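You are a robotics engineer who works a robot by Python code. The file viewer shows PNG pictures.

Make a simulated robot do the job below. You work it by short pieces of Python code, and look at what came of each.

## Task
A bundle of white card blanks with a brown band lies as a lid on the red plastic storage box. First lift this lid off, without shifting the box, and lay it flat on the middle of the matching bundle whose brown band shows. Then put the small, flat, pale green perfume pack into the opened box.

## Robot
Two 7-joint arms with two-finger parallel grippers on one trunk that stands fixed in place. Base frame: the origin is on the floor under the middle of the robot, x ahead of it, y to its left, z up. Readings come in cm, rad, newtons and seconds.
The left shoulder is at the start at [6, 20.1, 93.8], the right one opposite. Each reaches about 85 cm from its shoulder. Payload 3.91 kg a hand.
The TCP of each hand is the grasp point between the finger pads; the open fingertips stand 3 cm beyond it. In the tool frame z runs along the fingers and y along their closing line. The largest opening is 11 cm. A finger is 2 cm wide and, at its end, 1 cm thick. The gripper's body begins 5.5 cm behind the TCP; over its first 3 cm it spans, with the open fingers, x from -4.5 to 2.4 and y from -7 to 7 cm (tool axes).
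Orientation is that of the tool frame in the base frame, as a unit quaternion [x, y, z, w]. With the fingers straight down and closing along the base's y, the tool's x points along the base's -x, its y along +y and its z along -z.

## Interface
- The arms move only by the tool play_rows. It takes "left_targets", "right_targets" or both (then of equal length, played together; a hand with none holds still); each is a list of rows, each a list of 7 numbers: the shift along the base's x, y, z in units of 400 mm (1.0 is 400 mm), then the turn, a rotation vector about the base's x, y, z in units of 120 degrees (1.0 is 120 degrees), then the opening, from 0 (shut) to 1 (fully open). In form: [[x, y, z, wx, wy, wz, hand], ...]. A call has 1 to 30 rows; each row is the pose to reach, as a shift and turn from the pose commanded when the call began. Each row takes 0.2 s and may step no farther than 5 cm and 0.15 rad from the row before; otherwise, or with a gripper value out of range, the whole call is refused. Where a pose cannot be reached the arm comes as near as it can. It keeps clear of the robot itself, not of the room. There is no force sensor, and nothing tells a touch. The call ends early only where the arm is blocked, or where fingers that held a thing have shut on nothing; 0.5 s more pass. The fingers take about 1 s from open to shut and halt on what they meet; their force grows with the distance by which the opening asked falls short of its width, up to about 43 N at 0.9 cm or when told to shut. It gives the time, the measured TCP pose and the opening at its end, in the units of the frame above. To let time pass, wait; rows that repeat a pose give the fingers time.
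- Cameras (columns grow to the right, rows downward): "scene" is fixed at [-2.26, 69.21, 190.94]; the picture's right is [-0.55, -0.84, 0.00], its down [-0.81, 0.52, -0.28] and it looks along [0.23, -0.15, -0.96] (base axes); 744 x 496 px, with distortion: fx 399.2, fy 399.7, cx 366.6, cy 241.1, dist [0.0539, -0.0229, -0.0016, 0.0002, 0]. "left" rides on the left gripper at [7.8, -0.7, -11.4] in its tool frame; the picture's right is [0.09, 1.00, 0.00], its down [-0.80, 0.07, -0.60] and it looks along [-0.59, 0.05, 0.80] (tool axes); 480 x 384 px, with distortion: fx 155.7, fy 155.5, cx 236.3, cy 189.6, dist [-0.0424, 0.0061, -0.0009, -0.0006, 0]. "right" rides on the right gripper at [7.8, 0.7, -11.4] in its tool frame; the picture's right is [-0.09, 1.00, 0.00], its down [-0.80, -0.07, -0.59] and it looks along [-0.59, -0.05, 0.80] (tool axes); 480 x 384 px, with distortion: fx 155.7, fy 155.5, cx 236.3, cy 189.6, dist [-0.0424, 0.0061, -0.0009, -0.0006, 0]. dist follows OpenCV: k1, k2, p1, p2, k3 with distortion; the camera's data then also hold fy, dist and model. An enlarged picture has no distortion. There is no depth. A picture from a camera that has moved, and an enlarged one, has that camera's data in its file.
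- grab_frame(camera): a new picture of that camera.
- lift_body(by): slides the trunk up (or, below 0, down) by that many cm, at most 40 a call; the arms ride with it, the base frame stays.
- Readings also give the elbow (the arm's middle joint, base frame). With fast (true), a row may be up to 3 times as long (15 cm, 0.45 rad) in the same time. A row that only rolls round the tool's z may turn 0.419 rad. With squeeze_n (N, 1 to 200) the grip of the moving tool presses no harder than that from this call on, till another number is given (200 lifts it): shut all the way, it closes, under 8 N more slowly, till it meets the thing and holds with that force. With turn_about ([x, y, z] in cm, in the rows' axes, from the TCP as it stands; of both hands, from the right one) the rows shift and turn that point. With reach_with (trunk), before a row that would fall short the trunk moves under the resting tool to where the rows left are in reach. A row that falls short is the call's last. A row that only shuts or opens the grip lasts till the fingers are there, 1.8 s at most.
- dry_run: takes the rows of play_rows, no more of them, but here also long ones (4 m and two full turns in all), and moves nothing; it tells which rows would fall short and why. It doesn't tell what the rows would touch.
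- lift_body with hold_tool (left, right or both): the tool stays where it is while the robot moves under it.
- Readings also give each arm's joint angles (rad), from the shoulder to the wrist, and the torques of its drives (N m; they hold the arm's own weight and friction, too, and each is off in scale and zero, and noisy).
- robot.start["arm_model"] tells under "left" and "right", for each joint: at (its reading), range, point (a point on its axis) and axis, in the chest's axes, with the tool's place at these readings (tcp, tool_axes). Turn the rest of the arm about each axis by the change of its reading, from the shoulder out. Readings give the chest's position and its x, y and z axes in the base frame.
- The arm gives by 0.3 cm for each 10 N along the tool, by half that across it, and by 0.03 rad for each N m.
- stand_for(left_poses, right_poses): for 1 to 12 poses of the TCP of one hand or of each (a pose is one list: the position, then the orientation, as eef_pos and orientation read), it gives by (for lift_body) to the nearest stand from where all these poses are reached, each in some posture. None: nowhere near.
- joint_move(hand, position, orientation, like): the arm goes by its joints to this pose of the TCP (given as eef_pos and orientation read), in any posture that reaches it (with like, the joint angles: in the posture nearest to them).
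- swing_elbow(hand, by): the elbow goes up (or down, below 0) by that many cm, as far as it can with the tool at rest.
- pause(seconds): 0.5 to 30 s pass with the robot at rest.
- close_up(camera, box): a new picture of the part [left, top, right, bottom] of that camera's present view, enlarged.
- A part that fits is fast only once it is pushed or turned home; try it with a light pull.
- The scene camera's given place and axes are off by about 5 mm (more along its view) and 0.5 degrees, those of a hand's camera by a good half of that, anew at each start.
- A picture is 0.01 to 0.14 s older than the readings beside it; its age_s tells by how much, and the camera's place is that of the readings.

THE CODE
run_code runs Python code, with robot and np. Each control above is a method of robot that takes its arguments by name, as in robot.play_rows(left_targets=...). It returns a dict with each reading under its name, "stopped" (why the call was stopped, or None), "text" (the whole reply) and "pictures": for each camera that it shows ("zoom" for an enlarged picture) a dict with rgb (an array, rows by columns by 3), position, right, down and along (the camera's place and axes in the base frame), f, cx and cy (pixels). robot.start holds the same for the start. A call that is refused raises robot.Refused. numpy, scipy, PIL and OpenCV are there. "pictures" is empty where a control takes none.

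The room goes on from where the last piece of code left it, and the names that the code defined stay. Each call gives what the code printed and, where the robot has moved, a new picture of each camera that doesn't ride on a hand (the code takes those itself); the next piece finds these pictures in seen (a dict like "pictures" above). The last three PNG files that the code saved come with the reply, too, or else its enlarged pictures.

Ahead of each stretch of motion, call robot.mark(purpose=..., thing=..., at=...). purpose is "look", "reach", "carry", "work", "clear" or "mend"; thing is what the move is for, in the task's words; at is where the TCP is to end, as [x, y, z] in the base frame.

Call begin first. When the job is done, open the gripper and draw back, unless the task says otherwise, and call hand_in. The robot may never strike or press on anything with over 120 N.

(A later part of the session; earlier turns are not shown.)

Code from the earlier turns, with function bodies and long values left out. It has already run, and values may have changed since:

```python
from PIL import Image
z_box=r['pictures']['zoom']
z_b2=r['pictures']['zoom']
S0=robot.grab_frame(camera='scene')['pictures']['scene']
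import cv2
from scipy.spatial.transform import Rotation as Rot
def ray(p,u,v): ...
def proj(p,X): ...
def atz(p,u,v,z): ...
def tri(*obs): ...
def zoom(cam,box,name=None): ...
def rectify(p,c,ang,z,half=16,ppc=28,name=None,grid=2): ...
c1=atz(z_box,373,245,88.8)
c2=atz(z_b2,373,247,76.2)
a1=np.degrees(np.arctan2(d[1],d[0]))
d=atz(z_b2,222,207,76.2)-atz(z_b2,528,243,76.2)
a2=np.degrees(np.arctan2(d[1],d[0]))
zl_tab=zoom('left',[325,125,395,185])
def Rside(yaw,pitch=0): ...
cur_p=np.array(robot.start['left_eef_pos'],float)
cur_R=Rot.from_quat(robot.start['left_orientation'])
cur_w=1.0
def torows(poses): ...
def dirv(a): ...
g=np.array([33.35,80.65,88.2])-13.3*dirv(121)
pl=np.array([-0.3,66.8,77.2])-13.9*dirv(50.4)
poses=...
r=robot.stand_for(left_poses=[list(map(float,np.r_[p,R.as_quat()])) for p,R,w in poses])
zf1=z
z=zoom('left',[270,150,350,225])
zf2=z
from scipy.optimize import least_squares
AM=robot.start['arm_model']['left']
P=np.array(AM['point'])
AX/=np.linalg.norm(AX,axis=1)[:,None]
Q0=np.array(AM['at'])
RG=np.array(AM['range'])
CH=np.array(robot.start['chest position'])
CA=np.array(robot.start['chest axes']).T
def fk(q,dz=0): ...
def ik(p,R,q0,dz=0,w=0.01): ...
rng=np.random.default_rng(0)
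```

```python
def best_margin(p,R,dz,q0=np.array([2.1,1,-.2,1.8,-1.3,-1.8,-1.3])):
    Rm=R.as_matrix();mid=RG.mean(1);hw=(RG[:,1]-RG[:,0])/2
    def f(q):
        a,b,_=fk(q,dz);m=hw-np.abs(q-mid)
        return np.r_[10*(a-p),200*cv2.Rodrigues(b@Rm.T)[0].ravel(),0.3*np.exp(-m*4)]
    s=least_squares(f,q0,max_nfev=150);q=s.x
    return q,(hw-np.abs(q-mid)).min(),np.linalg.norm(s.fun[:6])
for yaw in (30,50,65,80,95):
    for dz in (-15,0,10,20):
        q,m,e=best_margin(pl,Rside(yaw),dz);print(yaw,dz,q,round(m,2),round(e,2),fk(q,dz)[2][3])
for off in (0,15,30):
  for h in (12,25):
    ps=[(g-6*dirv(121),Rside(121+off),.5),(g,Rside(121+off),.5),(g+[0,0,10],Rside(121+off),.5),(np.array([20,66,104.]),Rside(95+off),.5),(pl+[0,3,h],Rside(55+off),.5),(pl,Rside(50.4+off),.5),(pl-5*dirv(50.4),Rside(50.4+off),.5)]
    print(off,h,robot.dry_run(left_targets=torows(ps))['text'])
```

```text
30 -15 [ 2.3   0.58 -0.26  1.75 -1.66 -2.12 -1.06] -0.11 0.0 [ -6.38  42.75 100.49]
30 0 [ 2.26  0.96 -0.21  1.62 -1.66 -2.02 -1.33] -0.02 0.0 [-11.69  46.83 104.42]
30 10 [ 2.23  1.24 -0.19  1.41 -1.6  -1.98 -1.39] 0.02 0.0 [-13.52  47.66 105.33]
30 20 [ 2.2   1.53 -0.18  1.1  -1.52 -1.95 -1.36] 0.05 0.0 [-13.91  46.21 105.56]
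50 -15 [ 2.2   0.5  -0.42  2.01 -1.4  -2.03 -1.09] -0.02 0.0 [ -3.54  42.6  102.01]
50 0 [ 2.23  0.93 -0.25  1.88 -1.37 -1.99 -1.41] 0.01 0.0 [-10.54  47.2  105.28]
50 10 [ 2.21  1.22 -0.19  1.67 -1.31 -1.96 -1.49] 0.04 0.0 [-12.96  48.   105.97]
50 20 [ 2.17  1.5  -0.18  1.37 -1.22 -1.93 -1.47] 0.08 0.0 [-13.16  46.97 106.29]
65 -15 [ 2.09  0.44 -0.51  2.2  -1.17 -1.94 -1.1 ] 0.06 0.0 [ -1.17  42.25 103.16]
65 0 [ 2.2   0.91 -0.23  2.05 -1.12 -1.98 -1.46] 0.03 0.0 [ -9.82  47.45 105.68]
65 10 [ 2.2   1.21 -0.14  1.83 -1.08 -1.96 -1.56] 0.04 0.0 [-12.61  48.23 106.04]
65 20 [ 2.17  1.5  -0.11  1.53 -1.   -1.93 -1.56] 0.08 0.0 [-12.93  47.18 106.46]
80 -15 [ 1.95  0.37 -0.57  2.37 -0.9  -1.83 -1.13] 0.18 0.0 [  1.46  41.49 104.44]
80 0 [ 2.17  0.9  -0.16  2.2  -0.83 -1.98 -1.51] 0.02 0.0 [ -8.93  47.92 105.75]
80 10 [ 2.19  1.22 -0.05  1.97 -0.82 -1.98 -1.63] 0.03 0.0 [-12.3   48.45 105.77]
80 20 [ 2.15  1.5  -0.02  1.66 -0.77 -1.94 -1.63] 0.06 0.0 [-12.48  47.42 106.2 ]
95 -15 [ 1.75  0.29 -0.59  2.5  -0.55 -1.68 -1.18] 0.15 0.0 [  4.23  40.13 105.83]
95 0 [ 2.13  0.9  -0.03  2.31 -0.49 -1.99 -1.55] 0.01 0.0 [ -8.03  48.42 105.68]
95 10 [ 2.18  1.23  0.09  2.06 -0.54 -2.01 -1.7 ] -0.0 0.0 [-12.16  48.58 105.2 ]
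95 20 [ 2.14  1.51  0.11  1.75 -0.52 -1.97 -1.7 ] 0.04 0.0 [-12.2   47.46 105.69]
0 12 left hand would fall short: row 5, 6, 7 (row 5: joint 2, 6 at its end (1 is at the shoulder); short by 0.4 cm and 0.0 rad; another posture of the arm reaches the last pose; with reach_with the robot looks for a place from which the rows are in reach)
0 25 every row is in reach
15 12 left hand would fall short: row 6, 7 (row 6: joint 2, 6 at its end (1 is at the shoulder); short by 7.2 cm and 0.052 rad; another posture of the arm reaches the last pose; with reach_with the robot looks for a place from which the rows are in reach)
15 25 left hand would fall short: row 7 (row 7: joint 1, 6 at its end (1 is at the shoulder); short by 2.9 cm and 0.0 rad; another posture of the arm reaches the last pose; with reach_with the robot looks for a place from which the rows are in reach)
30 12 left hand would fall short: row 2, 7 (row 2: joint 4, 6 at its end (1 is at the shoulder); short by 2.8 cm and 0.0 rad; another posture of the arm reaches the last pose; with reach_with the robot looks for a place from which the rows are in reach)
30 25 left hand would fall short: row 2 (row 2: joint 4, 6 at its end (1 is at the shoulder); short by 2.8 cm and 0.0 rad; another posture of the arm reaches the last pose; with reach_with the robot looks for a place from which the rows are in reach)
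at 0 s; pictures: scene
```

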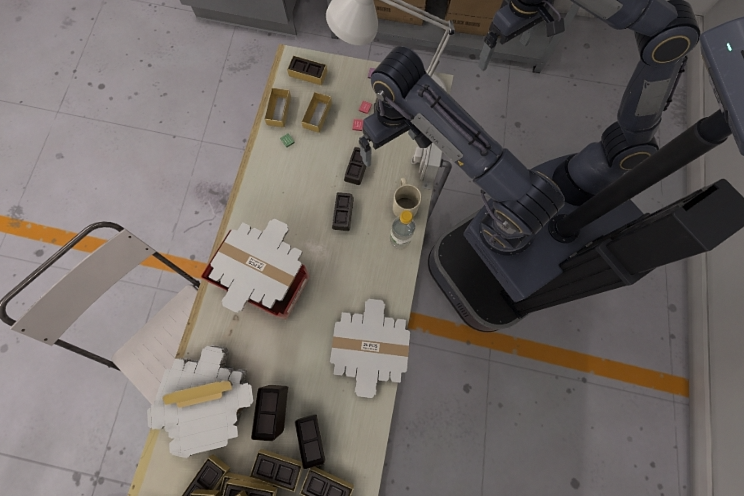

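```python
from scipy.interpolate import CubicSpline, PchipInterpolator
from scipy.spatial.transform import RotationSpline
def ease(n,ramp=.3):
    t=(np.arange(2000)+.5)/2000
    v=np.minimum(1,np.minimum(t,1-t)/ramp);v=np.sin(v*np.pi/2)
    s=np.r_[0,np.cumsum(v)];s/=s[-1]
    return np.interp(np.arange(1,n+1)/n,np.linspace(0,1,2001),s)
def path(wps,n,start=None,ramp=.3):
    pts=[start or (cur_p,cur_R,cur_w)]+[(np.array(p,float),R,w) for p,R,w in wps]
    d=[max(np.linalg.norm(b[0]-a[0])/5,(b[1]*a[1].inv()).magnitude()/.15,1e-3) for a,b in zip(pts,pts[1:])]
    k=np.r_[0,np.cumsum(d)];k/=k[-1]
    s=ease(n,ramp)
    Pp=PchipInterpolator(k,np.array([p[0] for p in pts]))(s)
    Rr=RotationSpline(k,Rot.concatenate([p[1] for p in pts]))(s)
    W=np.interp(s,k,[p[2] for p in pts])
    return [(Pp[i],Rr[i],float(W[i])) for i in range(n)]
def steps(ps):
    a=[(cur_p,cur_R,cur_w)]+ps
    return round(max(np.linalg.norm(y[0]-x[0]) for x,y in zip(a,a[1:])),2),round(max((y[1]*x[1].inv()).magnitude() for x,y in zip(a,a[1:])),3)
def dry(ps,**k):
    r=robot.dry_run(left_targets=torows(ps),**k);return r['text']
def play(ps,**k):
    global cur_p,cur_R,cur_w,last
    r=robot.play_rows(left_targets=torows(ps),**k);last=r
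    cur_p,cur_R,cur_w=np.array(ps[-1][0],float),ps[-1][1],ps[-1][2]
    print('stopped:',r['stopped'])
    print('\n'.join(l for l in r['text'].splitlines() if not l.startswith('right_') and not l.startswith('chest axes')))
    print('err',np.array(r['left_eef_pos'])-cur_p,np.degrees((Rot.from_quat(r['left_orientation'])*cur_R.inv()).as_rotvec()))
    return r
pre=g-6*dirv(121)+[0,0,.2]
ps=path([(pre,Rside(121),.45)],17)
print(steps(ps),dry(ps))
r=robot.dry_run(left_targets=torows(ps));print(r.keys())
q=Q0.copy()
for p,R,w in ps:
    q,e=ik(p,R,q);print(p,q,fk(q)[2][3],fk(q)[2][5])
Rm=cur_R.as_matrix()
for z,uv,t in((zf1,(682,172),(1,-5.5,3)),(zf1,(705,340),(-1,-5.5,3)),(zf2,(246,163),(1,5.5,3)),(zf2,(197,316),(-1,5.5,3))):
    print(uv,proj(z,cur_p+Rm@np.array(t))*2+.5)
```

```text
(np.float64(2.8), 0.124) every row is in reach
dict_keys(['stopped', 'text', 'every row is in reach', 'pictures'])
[ 32.2   41.6  115.26] [ 0.24 -0.04  0.03  1.18 -0.38  1.91 -0.34] [  4.61  31.37 125.49] [ 32.34  41.33 135.77]
[ 32.57  42.36 114.35] [ 0.24 -0.03  0.03  1.21 -0.43  1.87 -0.33] [  4.84  31.43 125.48] [ 33.02  41.04 134.81]
[ 33.16  43.55 112.93] [ 0.24 -0.02  0.04  1.25 -0.51  1.82 -0.3 ] [  5.27  31.53 125.46] [ 34.1   40.61 133.21]
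[ 33.9   45.05 111.14] [ 0.24  0.    0.04  1.31 -0.61  1.75 -0.26] [  5.99  31.7  125.4 ] [ 35.51  40.12 130.98]
[ 34.73  46.73 109.14] [ 0.24  0.03  0.04  1.36 -0.72  1.69 -0.19] [  7.04  31.94 125.3 ] [ 37.14  39.66 128.24]
[ 35.57  48.44 107.09] [ 0.24  0.08  0.03  1.42 -0.83  1.63 -0.11] [  8.44  32.24 125.11] [ 38.83  39.31 125.17]
[ 36.41  50.15 105.05] [ 0.25  0.13  0.01  1.46 -0.95  1.58 -0.02] [ 10.18  32.59 124.78] [ 40.55  39.13 121.85]
[ 37.26  51.87 103.01] [ 0.25  0.19 -0.01  1.49 -1.06  1.54  0.09] [ 12.28  32.98 124.26] [ 42.28  39.14 118.28]
[ 38.1   53.58 100.96] [ 0.25  0.27 -0.04  1.51 -1.17  1.52  0.19] [ 14.73  33.39 123.48] [ 44.01  39.36 114.51]
[38.95 55.29 98.92] [ 0.26  0.36 -0.07  1.51 -1.27  1.51  0.3 ] [ 17.47  33.79 122.34] [ 45.73  39.82 110.55]
[39.79 57.   96.88] [ 0.26  0.46 -0.11  1.48 -1.36  1.51  0.4 ] [ 20.44  34.18 120.77] [ 47.42  40.54 106.43]
[40.63 58.72 94.83] [ 0.28  0.57 -0.15  1.44 -1.44  1.53  0.5 ] [ 23.51  34.55 118.68] [ 49.07  41.53 102.19]
[41.46 60.39 92.83] [ 0.29  0.69 -0.2   1.38 -1.51  1.56  0.58] [ 26.48  34.92 116.08] [50.63 42.78 97.95]
[42.2  61.9  91.04] [ 0.32  0.8  -0.23  1.29 -1.55  1.59  0.63] [ 28.97  35.29 113.23] [51.98 44.13 94.1 ]
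[42.79 63.08 89.62] [ 0.34  0.89 -0.26  1.21 -1.59  1.61  0.67] [ 30.73  35.66 110.62] [53.   45.36 91.04]
[43.16 63.85 88.71] [ 0.36  0.95 -0.27  1.15 -1.61  1.64  0.68] [ 31.72  35.95 108.78] [53.64 46.22 89.08]
[43.29 64.11 88.4 ] [ 0.37  0.97 -0.27  1.13 -1.61  1.64  0.69] [ 32.04  36.06 108.11] [53.86 46.53 88.41]
(682, 172) [707.13 167.33]
(705, 340) [730.03 341.12]
(246, 163) [260.4 150.1]
(197, 316) [208.29 311.88]
at 0 s; pictures: scene
```

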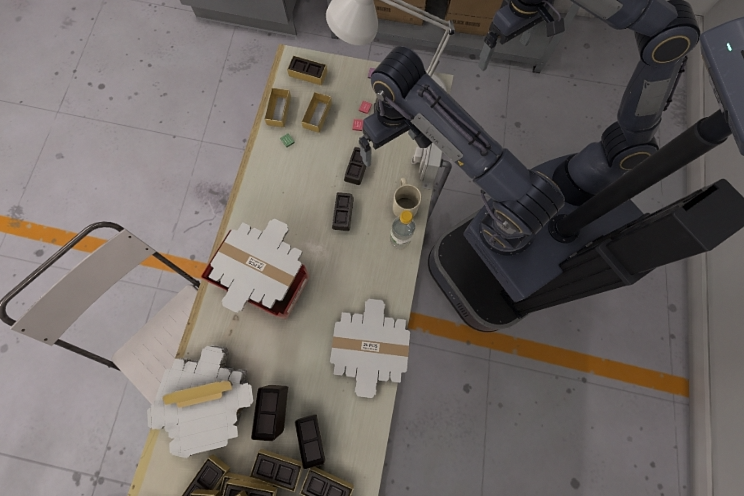

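```python
zs_pk=zoom('scene',[257,115,319,165],'a.png')
zl_pk2=zoom('left',[232,184,282,224]);zr_pk=zoom('right',[332,163,382,203])
Image.fromarray(np.hstack([zl_pk2['rgb'],zr_pk['rgb']])).save('b.png')
zs_edge=zoom('scene',[380,200,560,400],'c.png')
for mid,h,dy in (((20,66,106),25,3),((20,68,108),25,3),((20,66,108),28,2),((18,68,108),22,4),((18,70,110),28,3),((18,66,112),30,2)):
    ps=[(pre,Rside(121),.5),(g,Rside(121),.5),(g+[0,0,5],Rside(121),.5),(g+[-5,0,16],Rside(114),.5),(np.array(mid,float),Rside(90),.5),(pl+[3,dy,h],Rside(55),.5),(pl+[0,0,8],Rside(50.4),.5),(pl,Rside(50.4),.5),(pl-[0,0,1],Rside(50.4),.5),(pl-5*dirv(50.4),Rside(50.4),.5)]
    print(mid,h,dy,dry(ps))
```

```text
(20, 66, 106) 25 3 every row is in reach
(20, 68, 108) 25 3 every row is in reach
(20, 66, 108) 28 2 left hand would fall short: row 6, 7, 8, 9, 10 (row 6: the arm would meet the robot's body; short by 3.3 cm and 0.07 rad; another posture of the arm reaches the last pose; with reach_with the robot looks for a place from which the rows are in reach)
(18, 68, 108) 22 4 every row is in reach
(18, 70, 110) 28 3 every row is in reach
(18, 66, 112) 30 2 left hand would fall short: row 6, 7, 8, 9, 10 (row 6: the arm would meet the robot's body; short by 4.5 cm and 0.105 rad; another posture of the arm reaches the last pose; with reach_with the robot looks for a place from which the rows are in reach)
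at 0 s; pictures: scene, a.png, b.png, c.png
```

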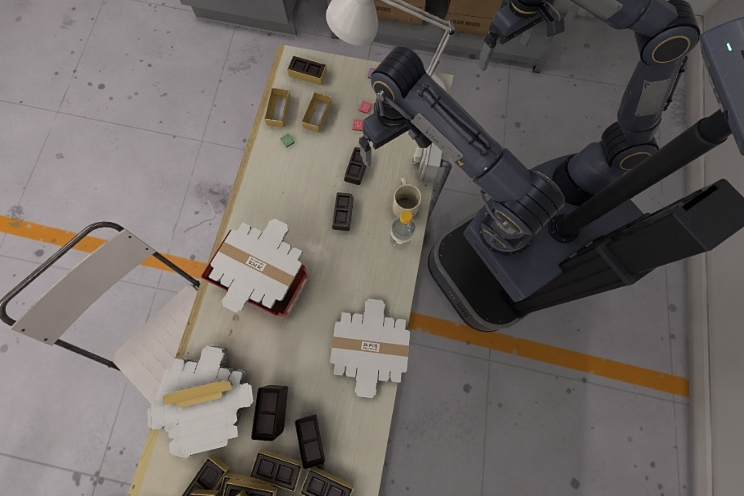

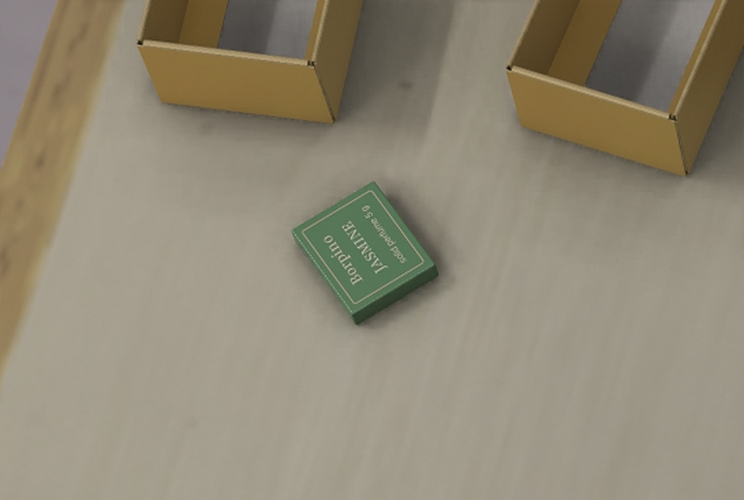

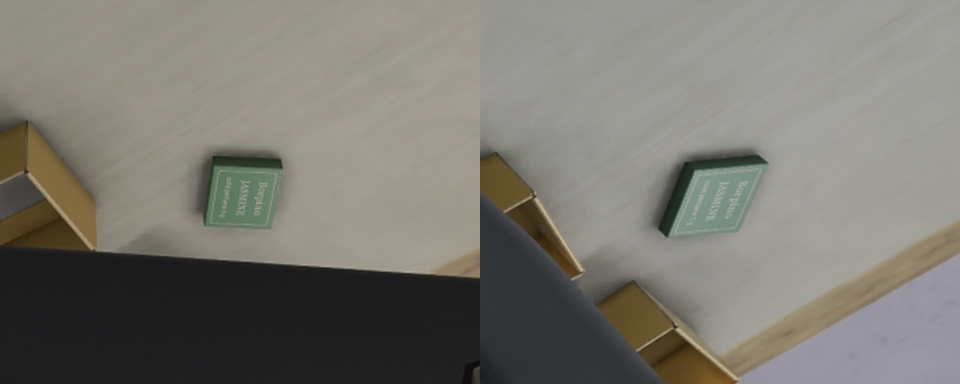

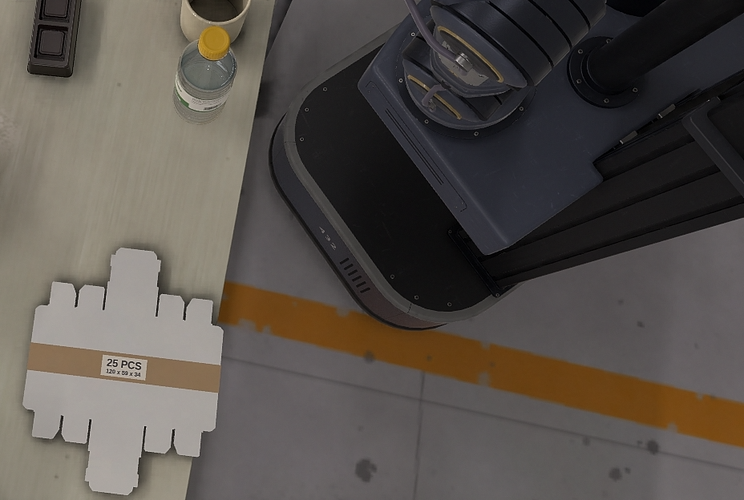

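```python
robot.mark(purpose='reach',thing='lid (bundle of white card blanks with a brown band)',at=[float(v) for v in g])
r=play(path([(pre,Rside(121),.45)],16))
L1=robot.grab_frame(camera='left')['pictures']['left'];Image.fromarray(L1['rgb']).resize((1200,960),Image.LANCZOS).save('a.png')
u,v=proj(L1,g-1*dirv(121));print(u,v)
zl1=zoom('left',[int(u-60),int(v-55),int(u+60),int(v+41)]);Image.fromarray(zl1['rgb']).resize((960,768),Image.LANCZOS).save('b.png')
u,v=proj(S0,g)
zs1=zoom('scene',[int(u-60),int(v-40),int(u+60),int(v+40)],'c.png')
r1=r
```

```text
stopped: None
time_s: 4.5
left_eef_pos: [43.09, 64.12, 88.73]
left_orientation: [-0.188, 0.682, 0.681, -0.188]
left_width: 5.02
left_joint angles: [0.342, 0.958, -0.314, 1.157, -1.592, 1.625, 0.698]
left_joint torques: [-4.91, -13.44, -0.81, -4.99, -0.99, 0.79, -0.01]
left_elbow: [31.9, 35.55, 108.71]
left joints allow a turn about the tool's z of: [3.665, -2.269]
trunk travel left (down, up): [-38.2, 20.8]
chest position: [0.27, 0.16, 93.74]
err [-0.2   0.01  0.33] [-0.08 -0.02 -0.16]
233.66931645234365 161.47496998704185
at 4 s; pictures: scene, a.png, b.png, c.png
```

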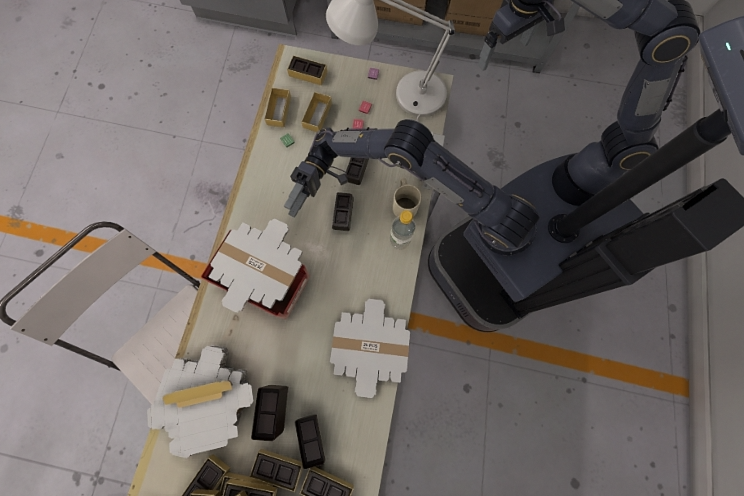

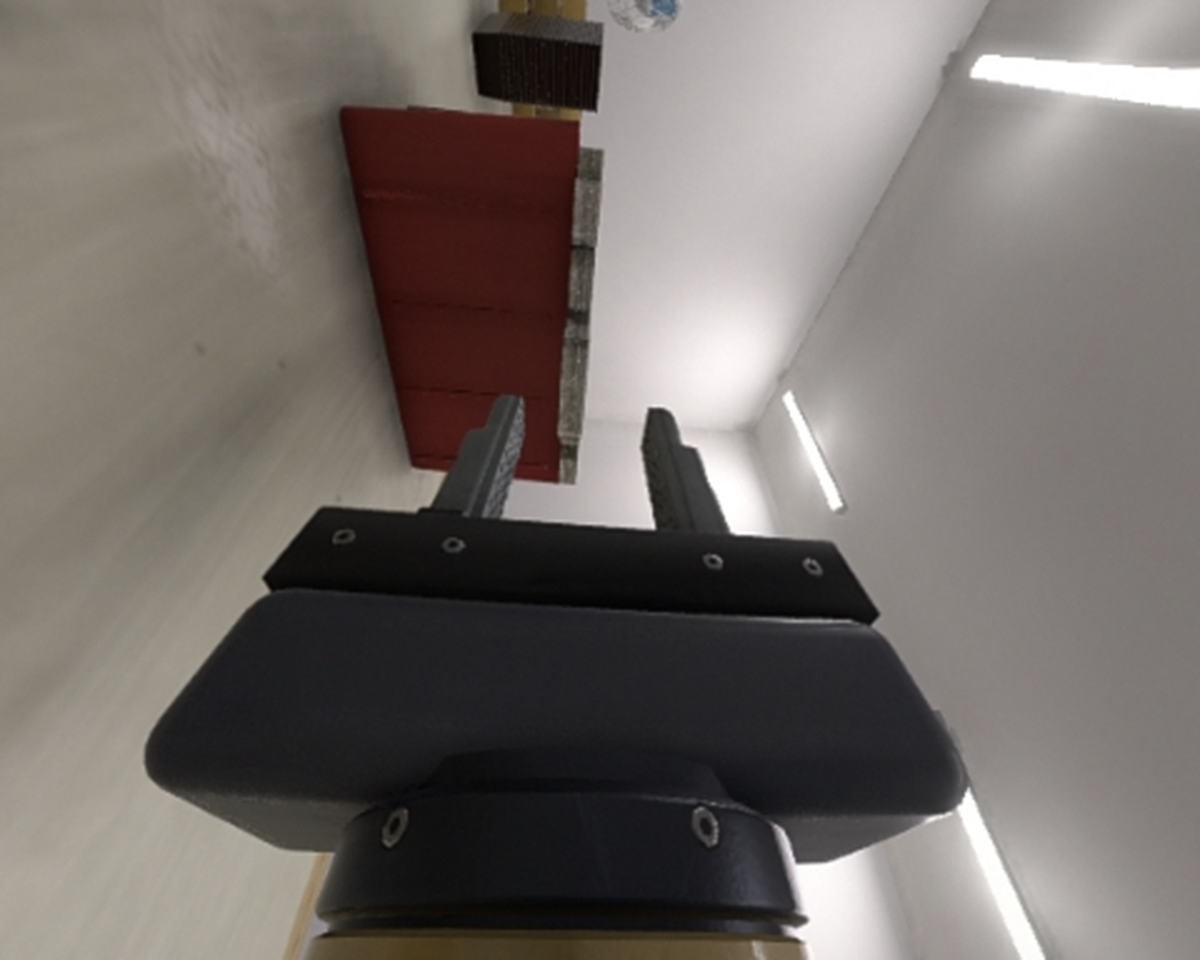

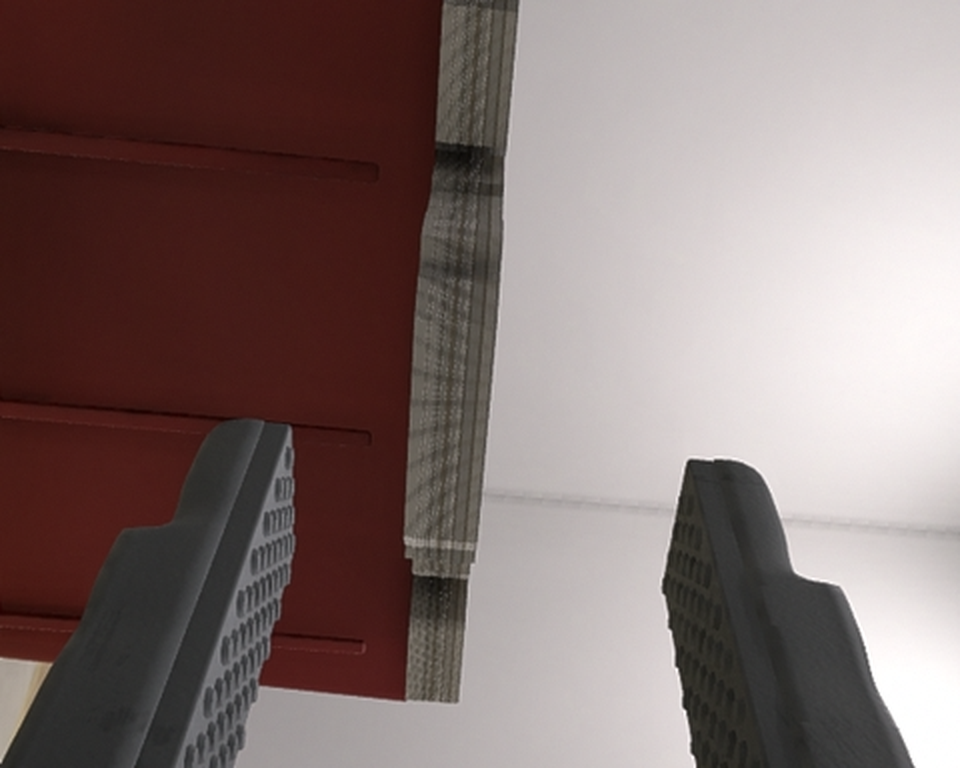

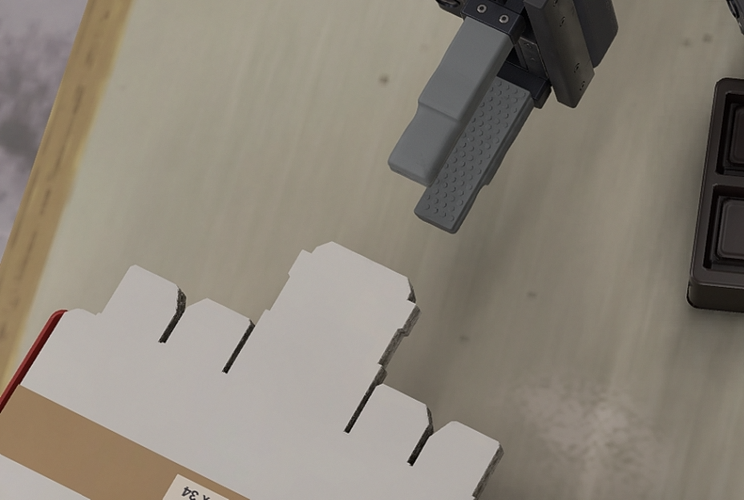

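```python
tp=np.array(r1['left_eef_pos']);tR=Rot.from_quat(r1['left_orientation']).as_matrix()
def intool(X): return tR.T@(X-tp)
for uv in ((414,212),(453,231)): print('lower tip',intool(atz(zs1,*uv,tp[2]-2.51)))
for uv in ((331,241),(409,278)): print('tab tip',intool(atz(zs1,*uv,88.85)),atz(zs1,*uv,88.85))
def onplane(p,u,v,X0,n):
    o,d=ray(p,u,v);return o+d*((X0-o)@n)/(d@n)
for uv in ((290,425),(688,461)): print('pad corner',intool(onplane(zl1,uv[0]/2-.25,uv[1]/2-.25,tp+3*tR[:,2],tR[:,2])))
for uv in ((412,360),(495,366),(404,530),(476,537)): print('tab',intool(onplane(zl1,uv[0]/2-.25,uv[1]/2-.25,tp+6.2*tR[:,2],tR[:,2])))
print('spots',tri((zs1,532,295),(L1,282/2.5,365/2.5)),tri((zs1,464,339),(L1,200/2.5,349/2.5)),tri((zs1,532,295),(L1,200/2.5,349/2.5)),tri((zs1,464,339),(L1,282/2.5,365/2.5)))
S1=robot.grab_frame(camera='scene')['pictures']['scene']
_=zoom('scene',[320,50,460,150],'a.png')
```

```text
lower tip [-0.13 -2.51  2.88]
lower tip [ 1.86 -2.51  2.9 ]
tab tip [-1.79  0.13  6.24] [41.43 70.4  88.85]
tab tip [2.07 0.13 6.23] [38.12 68.41 88.85]
pad corner [ 0.88 -3.1   3.  ]
pad corner [0.82 2.09 3.  ]
tab [ 0.56 -1.71  6.2 ]
tab [ 0.57 -0.45  6.2 ]
tab [-2.41 -1.72  6.2 ]
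tab [-2.44 -0.52  6.2 ]
spots (array([39.69, 64.07, 77.07]), [0.88, 0.88]) (array([40.1 , 67.39, 71.87]), [0.46, 0.46]) (array([39.93, 63.8 , 74.75]), [0.29, 0.29]) (array([39.81, 67.71, 74.72]), [0.29, 0.29])
at 4 s; pictures: a.png
```

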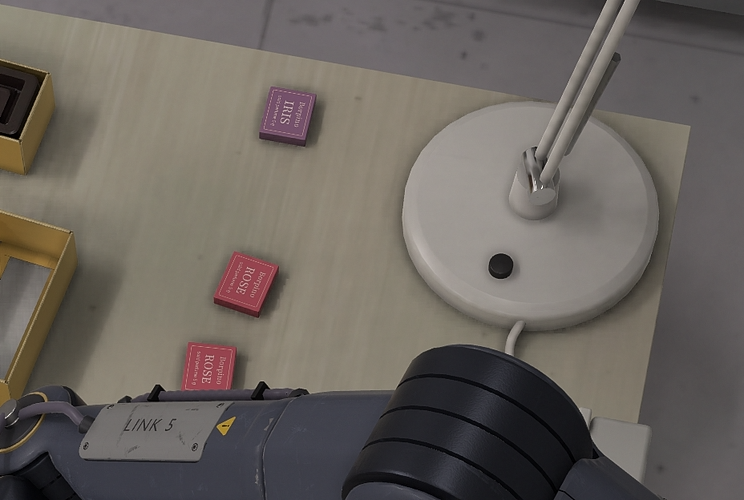

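```python
sh=tR@np.array([-0.72,-0.52,6.25])
tgt=cur_p+sh
robot.mark(purpose='reach',thing='lid (bundle of white card blanks with a brown band)',at=[float(v) for v in tp+sh])
ps=path([(cur_p+tR@np.array([-0.55,-0.42,3.1]),cur_R,.36),(tgt,cur_R,.24)],6,ramp=.4)
r2=play(ps)
zl2=zoom('left',[173,116,293,212]);Image.fromarray(zl2['rgb']).resize((960,768),Image.LANCZOS).save('b.png')
u,v=proj(S0,g)
zs2=zoom('scene',[int(u-60),int(v-40),int(u+60),int(v+40)],'c.png')
```

```text
stopped: None
time_s: 6.3
left_eef_pos: [40.63, 69.83, 88.07]
left_orientation: [-0.189, 0.679, 0.683, -0.189]
left_width: 2.53
left_joint angles: [0.456, 0.965, -0.326, 1.1, -1.637, 1.524, 0.681]
left_joint torques: [-4.31, -14.03, -1.16, -5.31, -1.1, 0.72, -0.04]
left_elbow: [31.01, 38.51, 107.52]
left joints allow a turn about the tool's z of: [3.665, -2.269]
trunk travel left (down, up): [-38.2, 20.8]
chest position: [0.11, 0.07, 93.8]
err [-0.07 -0.01  0.2 ] [0.31 0.09 0.02]
at 6 s; pictures: scene, b.png, c.png
```

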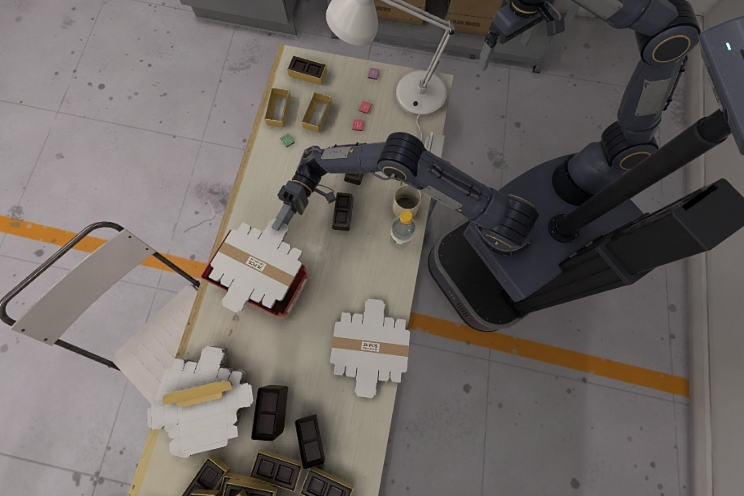

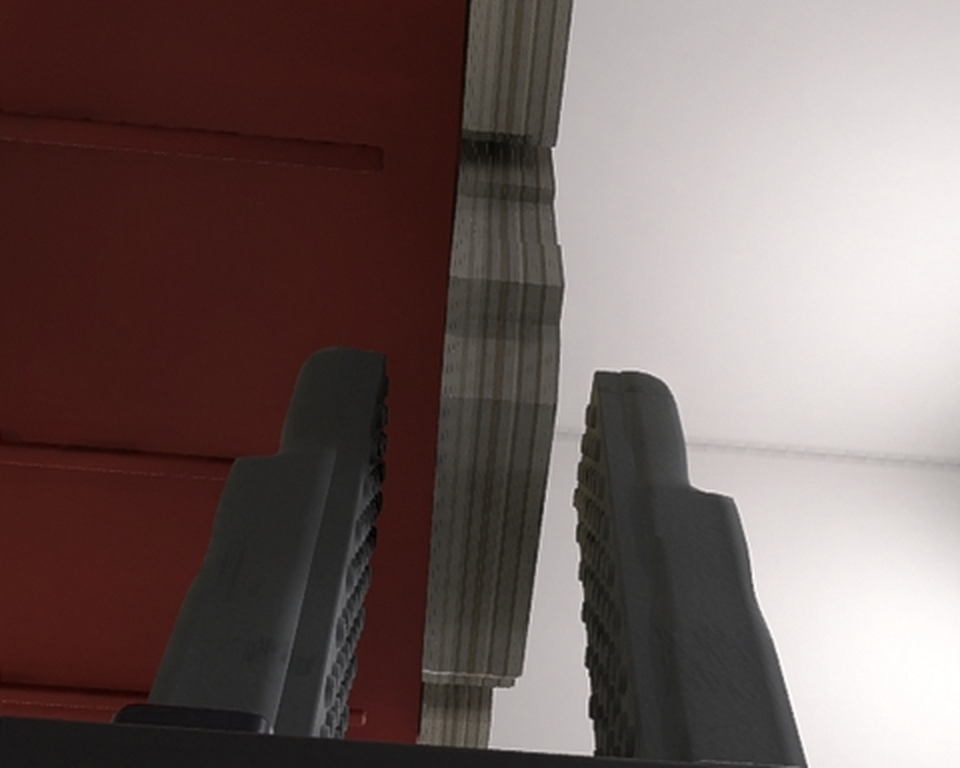

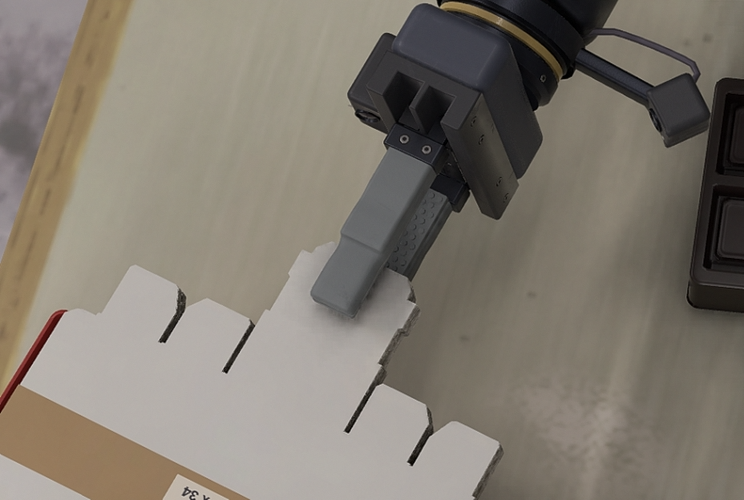

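```python
r=play([(cur_p+[0,0,.1],cur_R,0.0)])
gp=cur_p.copy()
zl3a=zoom('left',[150,0,330,215])
if 0.7<r['left_width']<1.6:
    robot.mark(purpose='carry',thing='lid (bundle of white card blanks with a brown band)',at=[float(v) for v in pl])
    r3=play(path([(cur_p+[0,0,5],cur_R,0.0)],6,ramp=.45))
zl3=zoom('left',[150,0,330,215]);Image.fromarray(np.hstack([zl3a['rgb'],zl3['rgb']])).resize((1440,576),Image.LANCZOS).save('b.png')
zs3=zoom('scene',[180,200,330,330],'c.png')
```

```text
stopped: None
time_s: 7.0
left_eef_pos: [40.53, 69.68, 88.15]
left_orientation: [-0.189, 0.681, 0.682, -0.189]
left_width: 1.27
left_joint angles: [0.454, 0.962, -0.325, 1.103, -1.635, 1.522, 0.679]
left_joint torques: [-5.17, -14.9, -1.49, -5.71, -1.47, 0.9, 0.01]
left_elbow: [30.89, 38.19, 107.72]
left joints allow a turn about the tool's z of: [3.665, -2.269]
trunk travel left (down, up): [-38.2, 20.8]
chest position: [0.12, 0.09, 93.79]
err [-0.17 -0.16  0.18] [0.08 0.02 0.  ]
stopped: None
time_s: 8.6
left_eef_pos: [40.47, 69.71, 93.08]
left_orientation: [-0.188, 0.68, 0.683, -0.19]
left_width: 1.27
left_joint angles: [0.415, 0.867, -0.344, 1.124, -1.639, 1.524, 0.6]
left_joint torques: [-4.99, -14.99, -1.94, -6.98, -2.43, 1.34, -0.08]
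left_elbow: [29.36, 37.17, 110.74]
left joints allow a turn about the tool's z of: [3.491, -2.443]
trunk travel left (down, up): [-38.2, 20.8]
chest position: [0.12, 0.1, 93.79]
err [-0.23 -0.13  0.11] [0.19 0.22 0.  ]
at 9 s; pictures: scene, b.png, c.png
```

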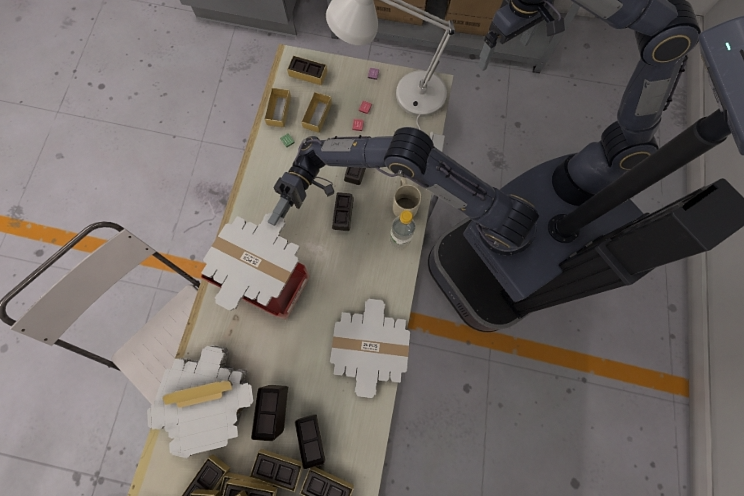

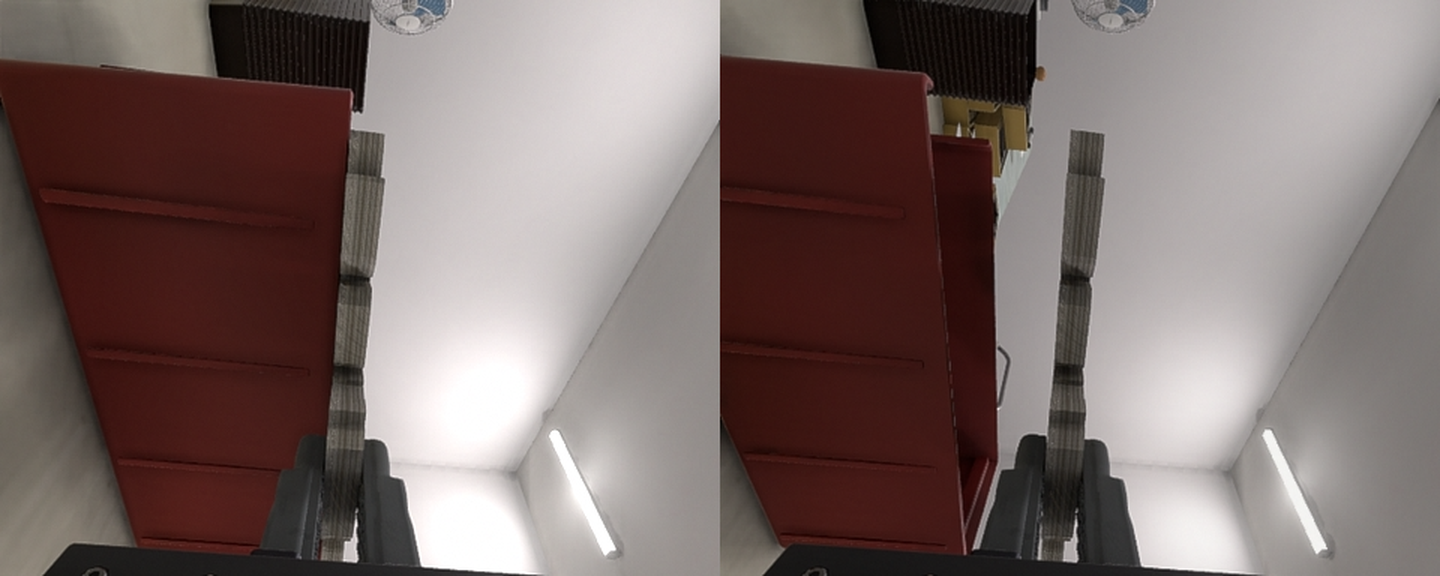

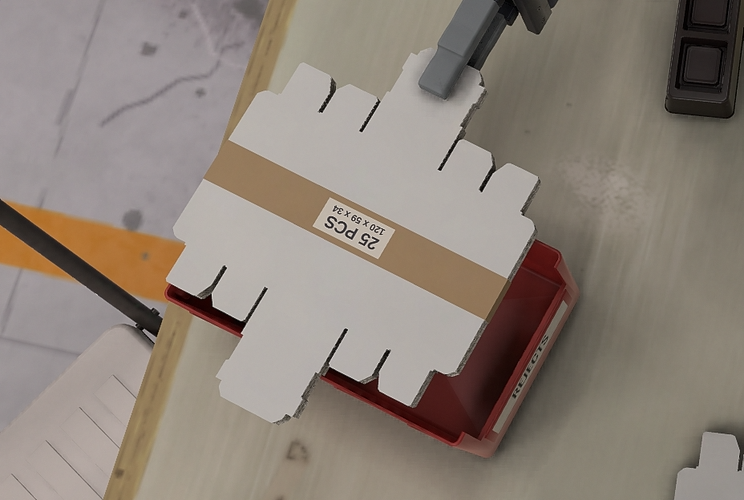

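```python
c2t=np.array([0.35,67.3,77.0]);pl=c2t-13.9*dirv(50.4);print(pl)
bottle=np.array([21.6,42.7,95.6])
def clear_b(ps):
    m=99
    for p,R,w in ps:
        M=R.as_matrix()
        for t,rad in (((0,0,-20.5),6),((0,-5,-8),4),((0,5,-8),4),((7.8,0,-11.4),3),((0,0,-14),5)):
            X=p+M@np.array(t);b=bottle.copy();b[2]=min(b[2],X[2])
            m=min(m,np.linalg.norm(X-b)-rad-2)
    return round(m,1)
cands={}
for i,(m1,y1,m2,y2) in enumerate([((22,70,105),95,(-4,61,99),57),((22,71,104),95,(-4,62,97),57),((22,70,107),95,(-4,61,102),57),((22,72,106),95,(-5,63,101),57),((22,72,103),95,(-3,63,93),60),((22,72,108),95,(-6,62,104),55)]):
    ps=path([(m1,Rside(y1),0),(m2,Rside(y2),0),(pl+[0,0,3],Rside(50.4),0)],26,ramp=.25)
    ext=[(pl-[0,0,.7],Rside(50.4),0),(pl-[0,0,.7]-5*dirv(50.4),Rside(50.4),.3),(pl+[0,0,15]-4*dirv(50.4),Rside(50.4),.3)]
    cands[i]=ps
    print(i,steps(ps),clear_b(ps),dry(ps+ext))
```

```text
[-8.51 56.59 77.  ]
0 (np.float64(3.93), 0.089) 3.6 every row is in reach
1 (np.float64(3.77), 0.086) 3.4 every row is in reach
2 (np.float64(4.21), 0.094) 5.3 every row is in reach
3 (np.float64(4.23), 0.092) 5.7 every row is in reach
4 (np.float64(3.44), 0.074) 3.4 left hand would fall short: row 28, 29 (row 28: joint 1, 6 at its end (1 is at the shoulder); short by 3.2 cm and 0.0 rad; another posture of the arm reaches the last pose; with reach_with the robot looks for a place from which the rows are in reach)
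5 (np.float64(4.62), 0.1) 7.3 every row is in reach
at 9 s; pictures: scene
```

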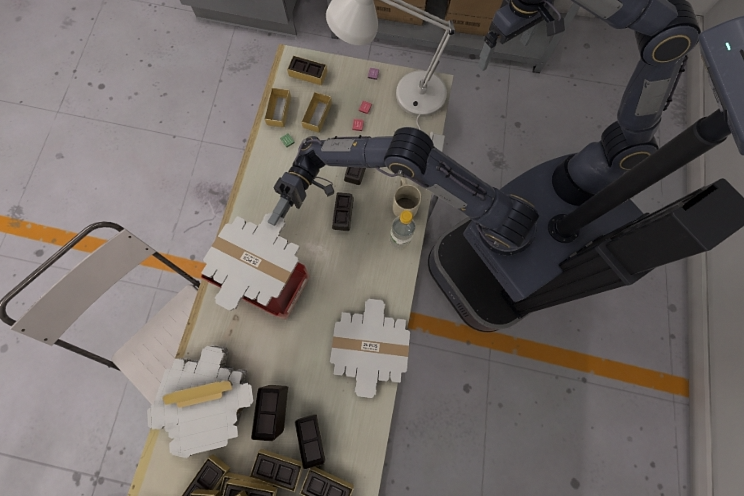

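```python
robot.mark(purpose='carry',thing='lid (bundle of white card blanks with a brown band)',at=[float(v) for v in pl])
r4=play(cands[3])
L4=robot.grab_frame(camera='left')['pictures']['left']
zl4=zoom('left',[110,20,330,215]);Image.fromarray(zl4['rgb']).resize((960,768),Image.LANCZOS).save('a.png')
zs4=zoom('scene',[305,285,435,410],'b.png')
zs_open=zoom('scene',[180,200,330,330],'c.png')
```

```text
stopped: None
time_s: 15.8
left_eef_pos: [-8.69, 56.67, 80.36]
left_orientation: [0.241, 0.662, 0.668, 0.239]
left_width: 1.27
left_joint angles: [0.108, -1.316, -1.983, 1.93, -2.152, -0.916, -1.171]
left_joint torques: [6.15, 9.27, 5.88, 0.51, 0.69, -1.89, -0.04]
left_elbow: [-26.56, 19.94, 102.81]
left joints allow a turn about the tool's z of: [1.92, -4.363]
trunk travel left (down, up): [-38.2, 20.8]
chest position: [-0.08, 0.05, 93.72]
err [-0.18  0.08  0.36] [ 0.51 -0.01 -0.09]
at 16 s; pictures: scene, a.png, b.png, c.png
```

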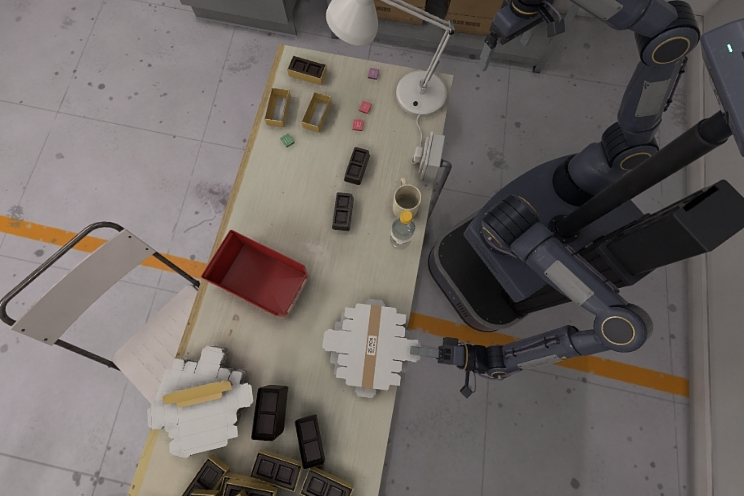

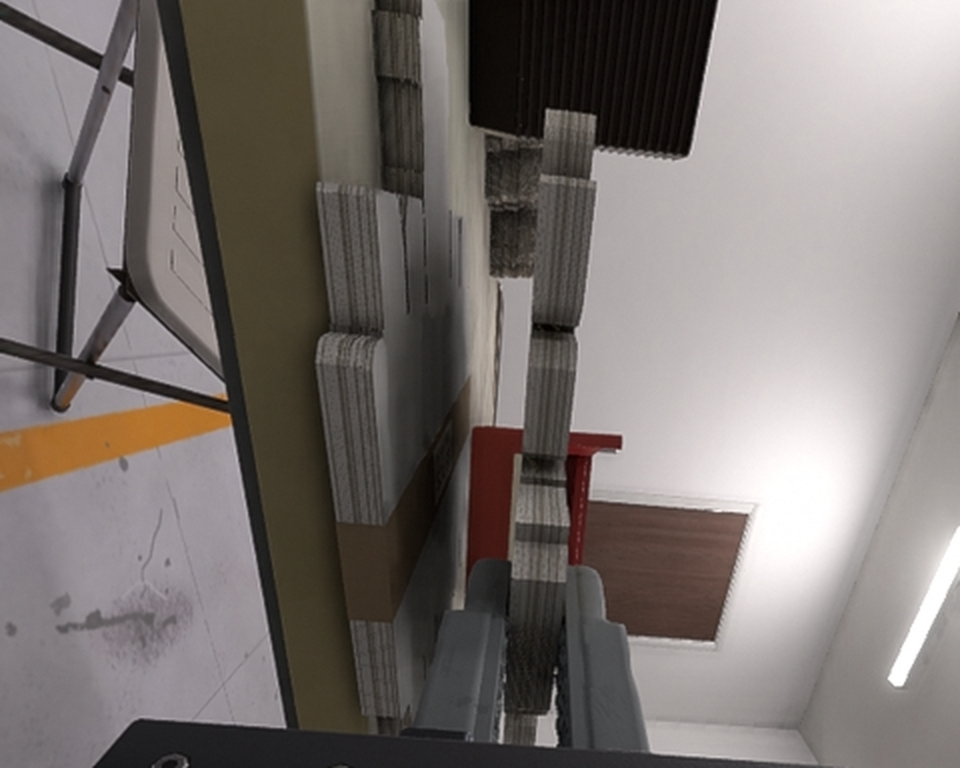

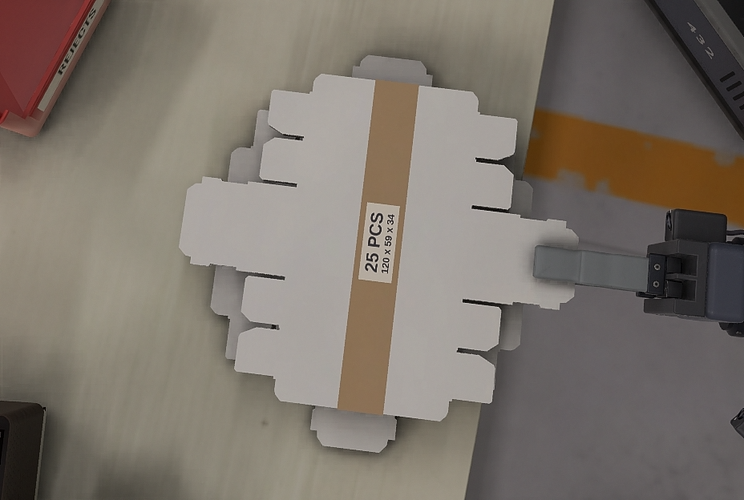

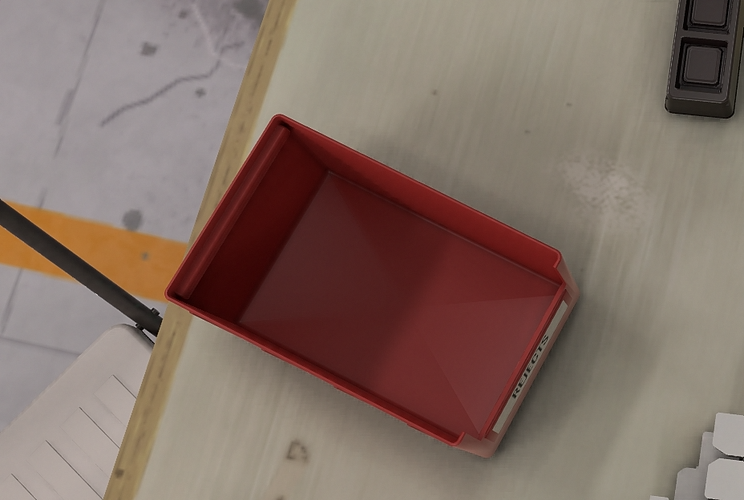

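```python
tp=np.array(r4['left_eef_pos']);tR=Rot.from_quat(r4['left_orientation']).as_matrix()
e1=dirv(50.4);e2=dirv(140.4)
cb=atz(z_b2,373,247,76.5)
def loc(X): return np.array([(X-cb)@e1,(X-cb)@e2,X[2]])
bc=[(375,80),(419,85),(384,414),(338,410)]
print('lid centre',np.mean([loc(atz(zs4,*uv,81)) for uv in bc],0))
print('finger tip',loc(atz(zs4,534,262,81.3)))
print('lower edge',loc(atz(z_b2,528,243,76.5)),loc(atz(z_b2,524,288,76.5)))
# hand cam: band corners on the lower bundle's near face
X0=tp+3.3*e1
for uv in ((384,525),(391,622),(336,522),(350,620)):
    X=onplane(zl4,uv[0]/2-.25,uv[1]/2-.25,X0,e1);print('band',X,intool(X))
for uv in ((511,561),(567,567)):
    X=onplane(zl4,uv[0]/2-.25,uv[1]/2-.25,tp+3*tR[:,2],tR[:,2]);print('pad',X,intool(X))
print(tR)
_=rectify(zs4,cb,50.4,81,name='a.png')
S4=robot.grab_frame(camera='scene')['pictures']['scene']
_=rectify(zs_open,[31.8,82.3],31,87.5,name='b.png')
_=rectify(zs_open,[31.8,82.3],31,75.6,name='c.png')
```

```text
lid centre [-0.37 -0.2  81.  ]
finger tip [-10.57  -0.13  81.3 ]
lower edge [-10.54  -1.48  76.5 ] [-10.52   1.51  76.5 ]
band [-7.66 60.1  75.87] [ 1.37 -4.52  3.27]
band [-5.3  58.15 75.83] [-1.69 -4.54  3.27]
band [-7.64 60.09 74.6 ] [ 1.34 -5.79  3.26]
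band [-5.28 58.13 74.62] [-1.73 -5.76  3.26]
pad [-7.36 59.47 79.32] [ 0.76 -1.07  3.  ]
pad [-7.33 59.43 80.86] [0.72 0.48 3.  ]
[[-0.77 -0.    0.64]
 [ 0.64 -0.01  0.77]
 [ 0.01  1.    0.01]]
at 16 s; pictures: a.png, b.png, c.png
```

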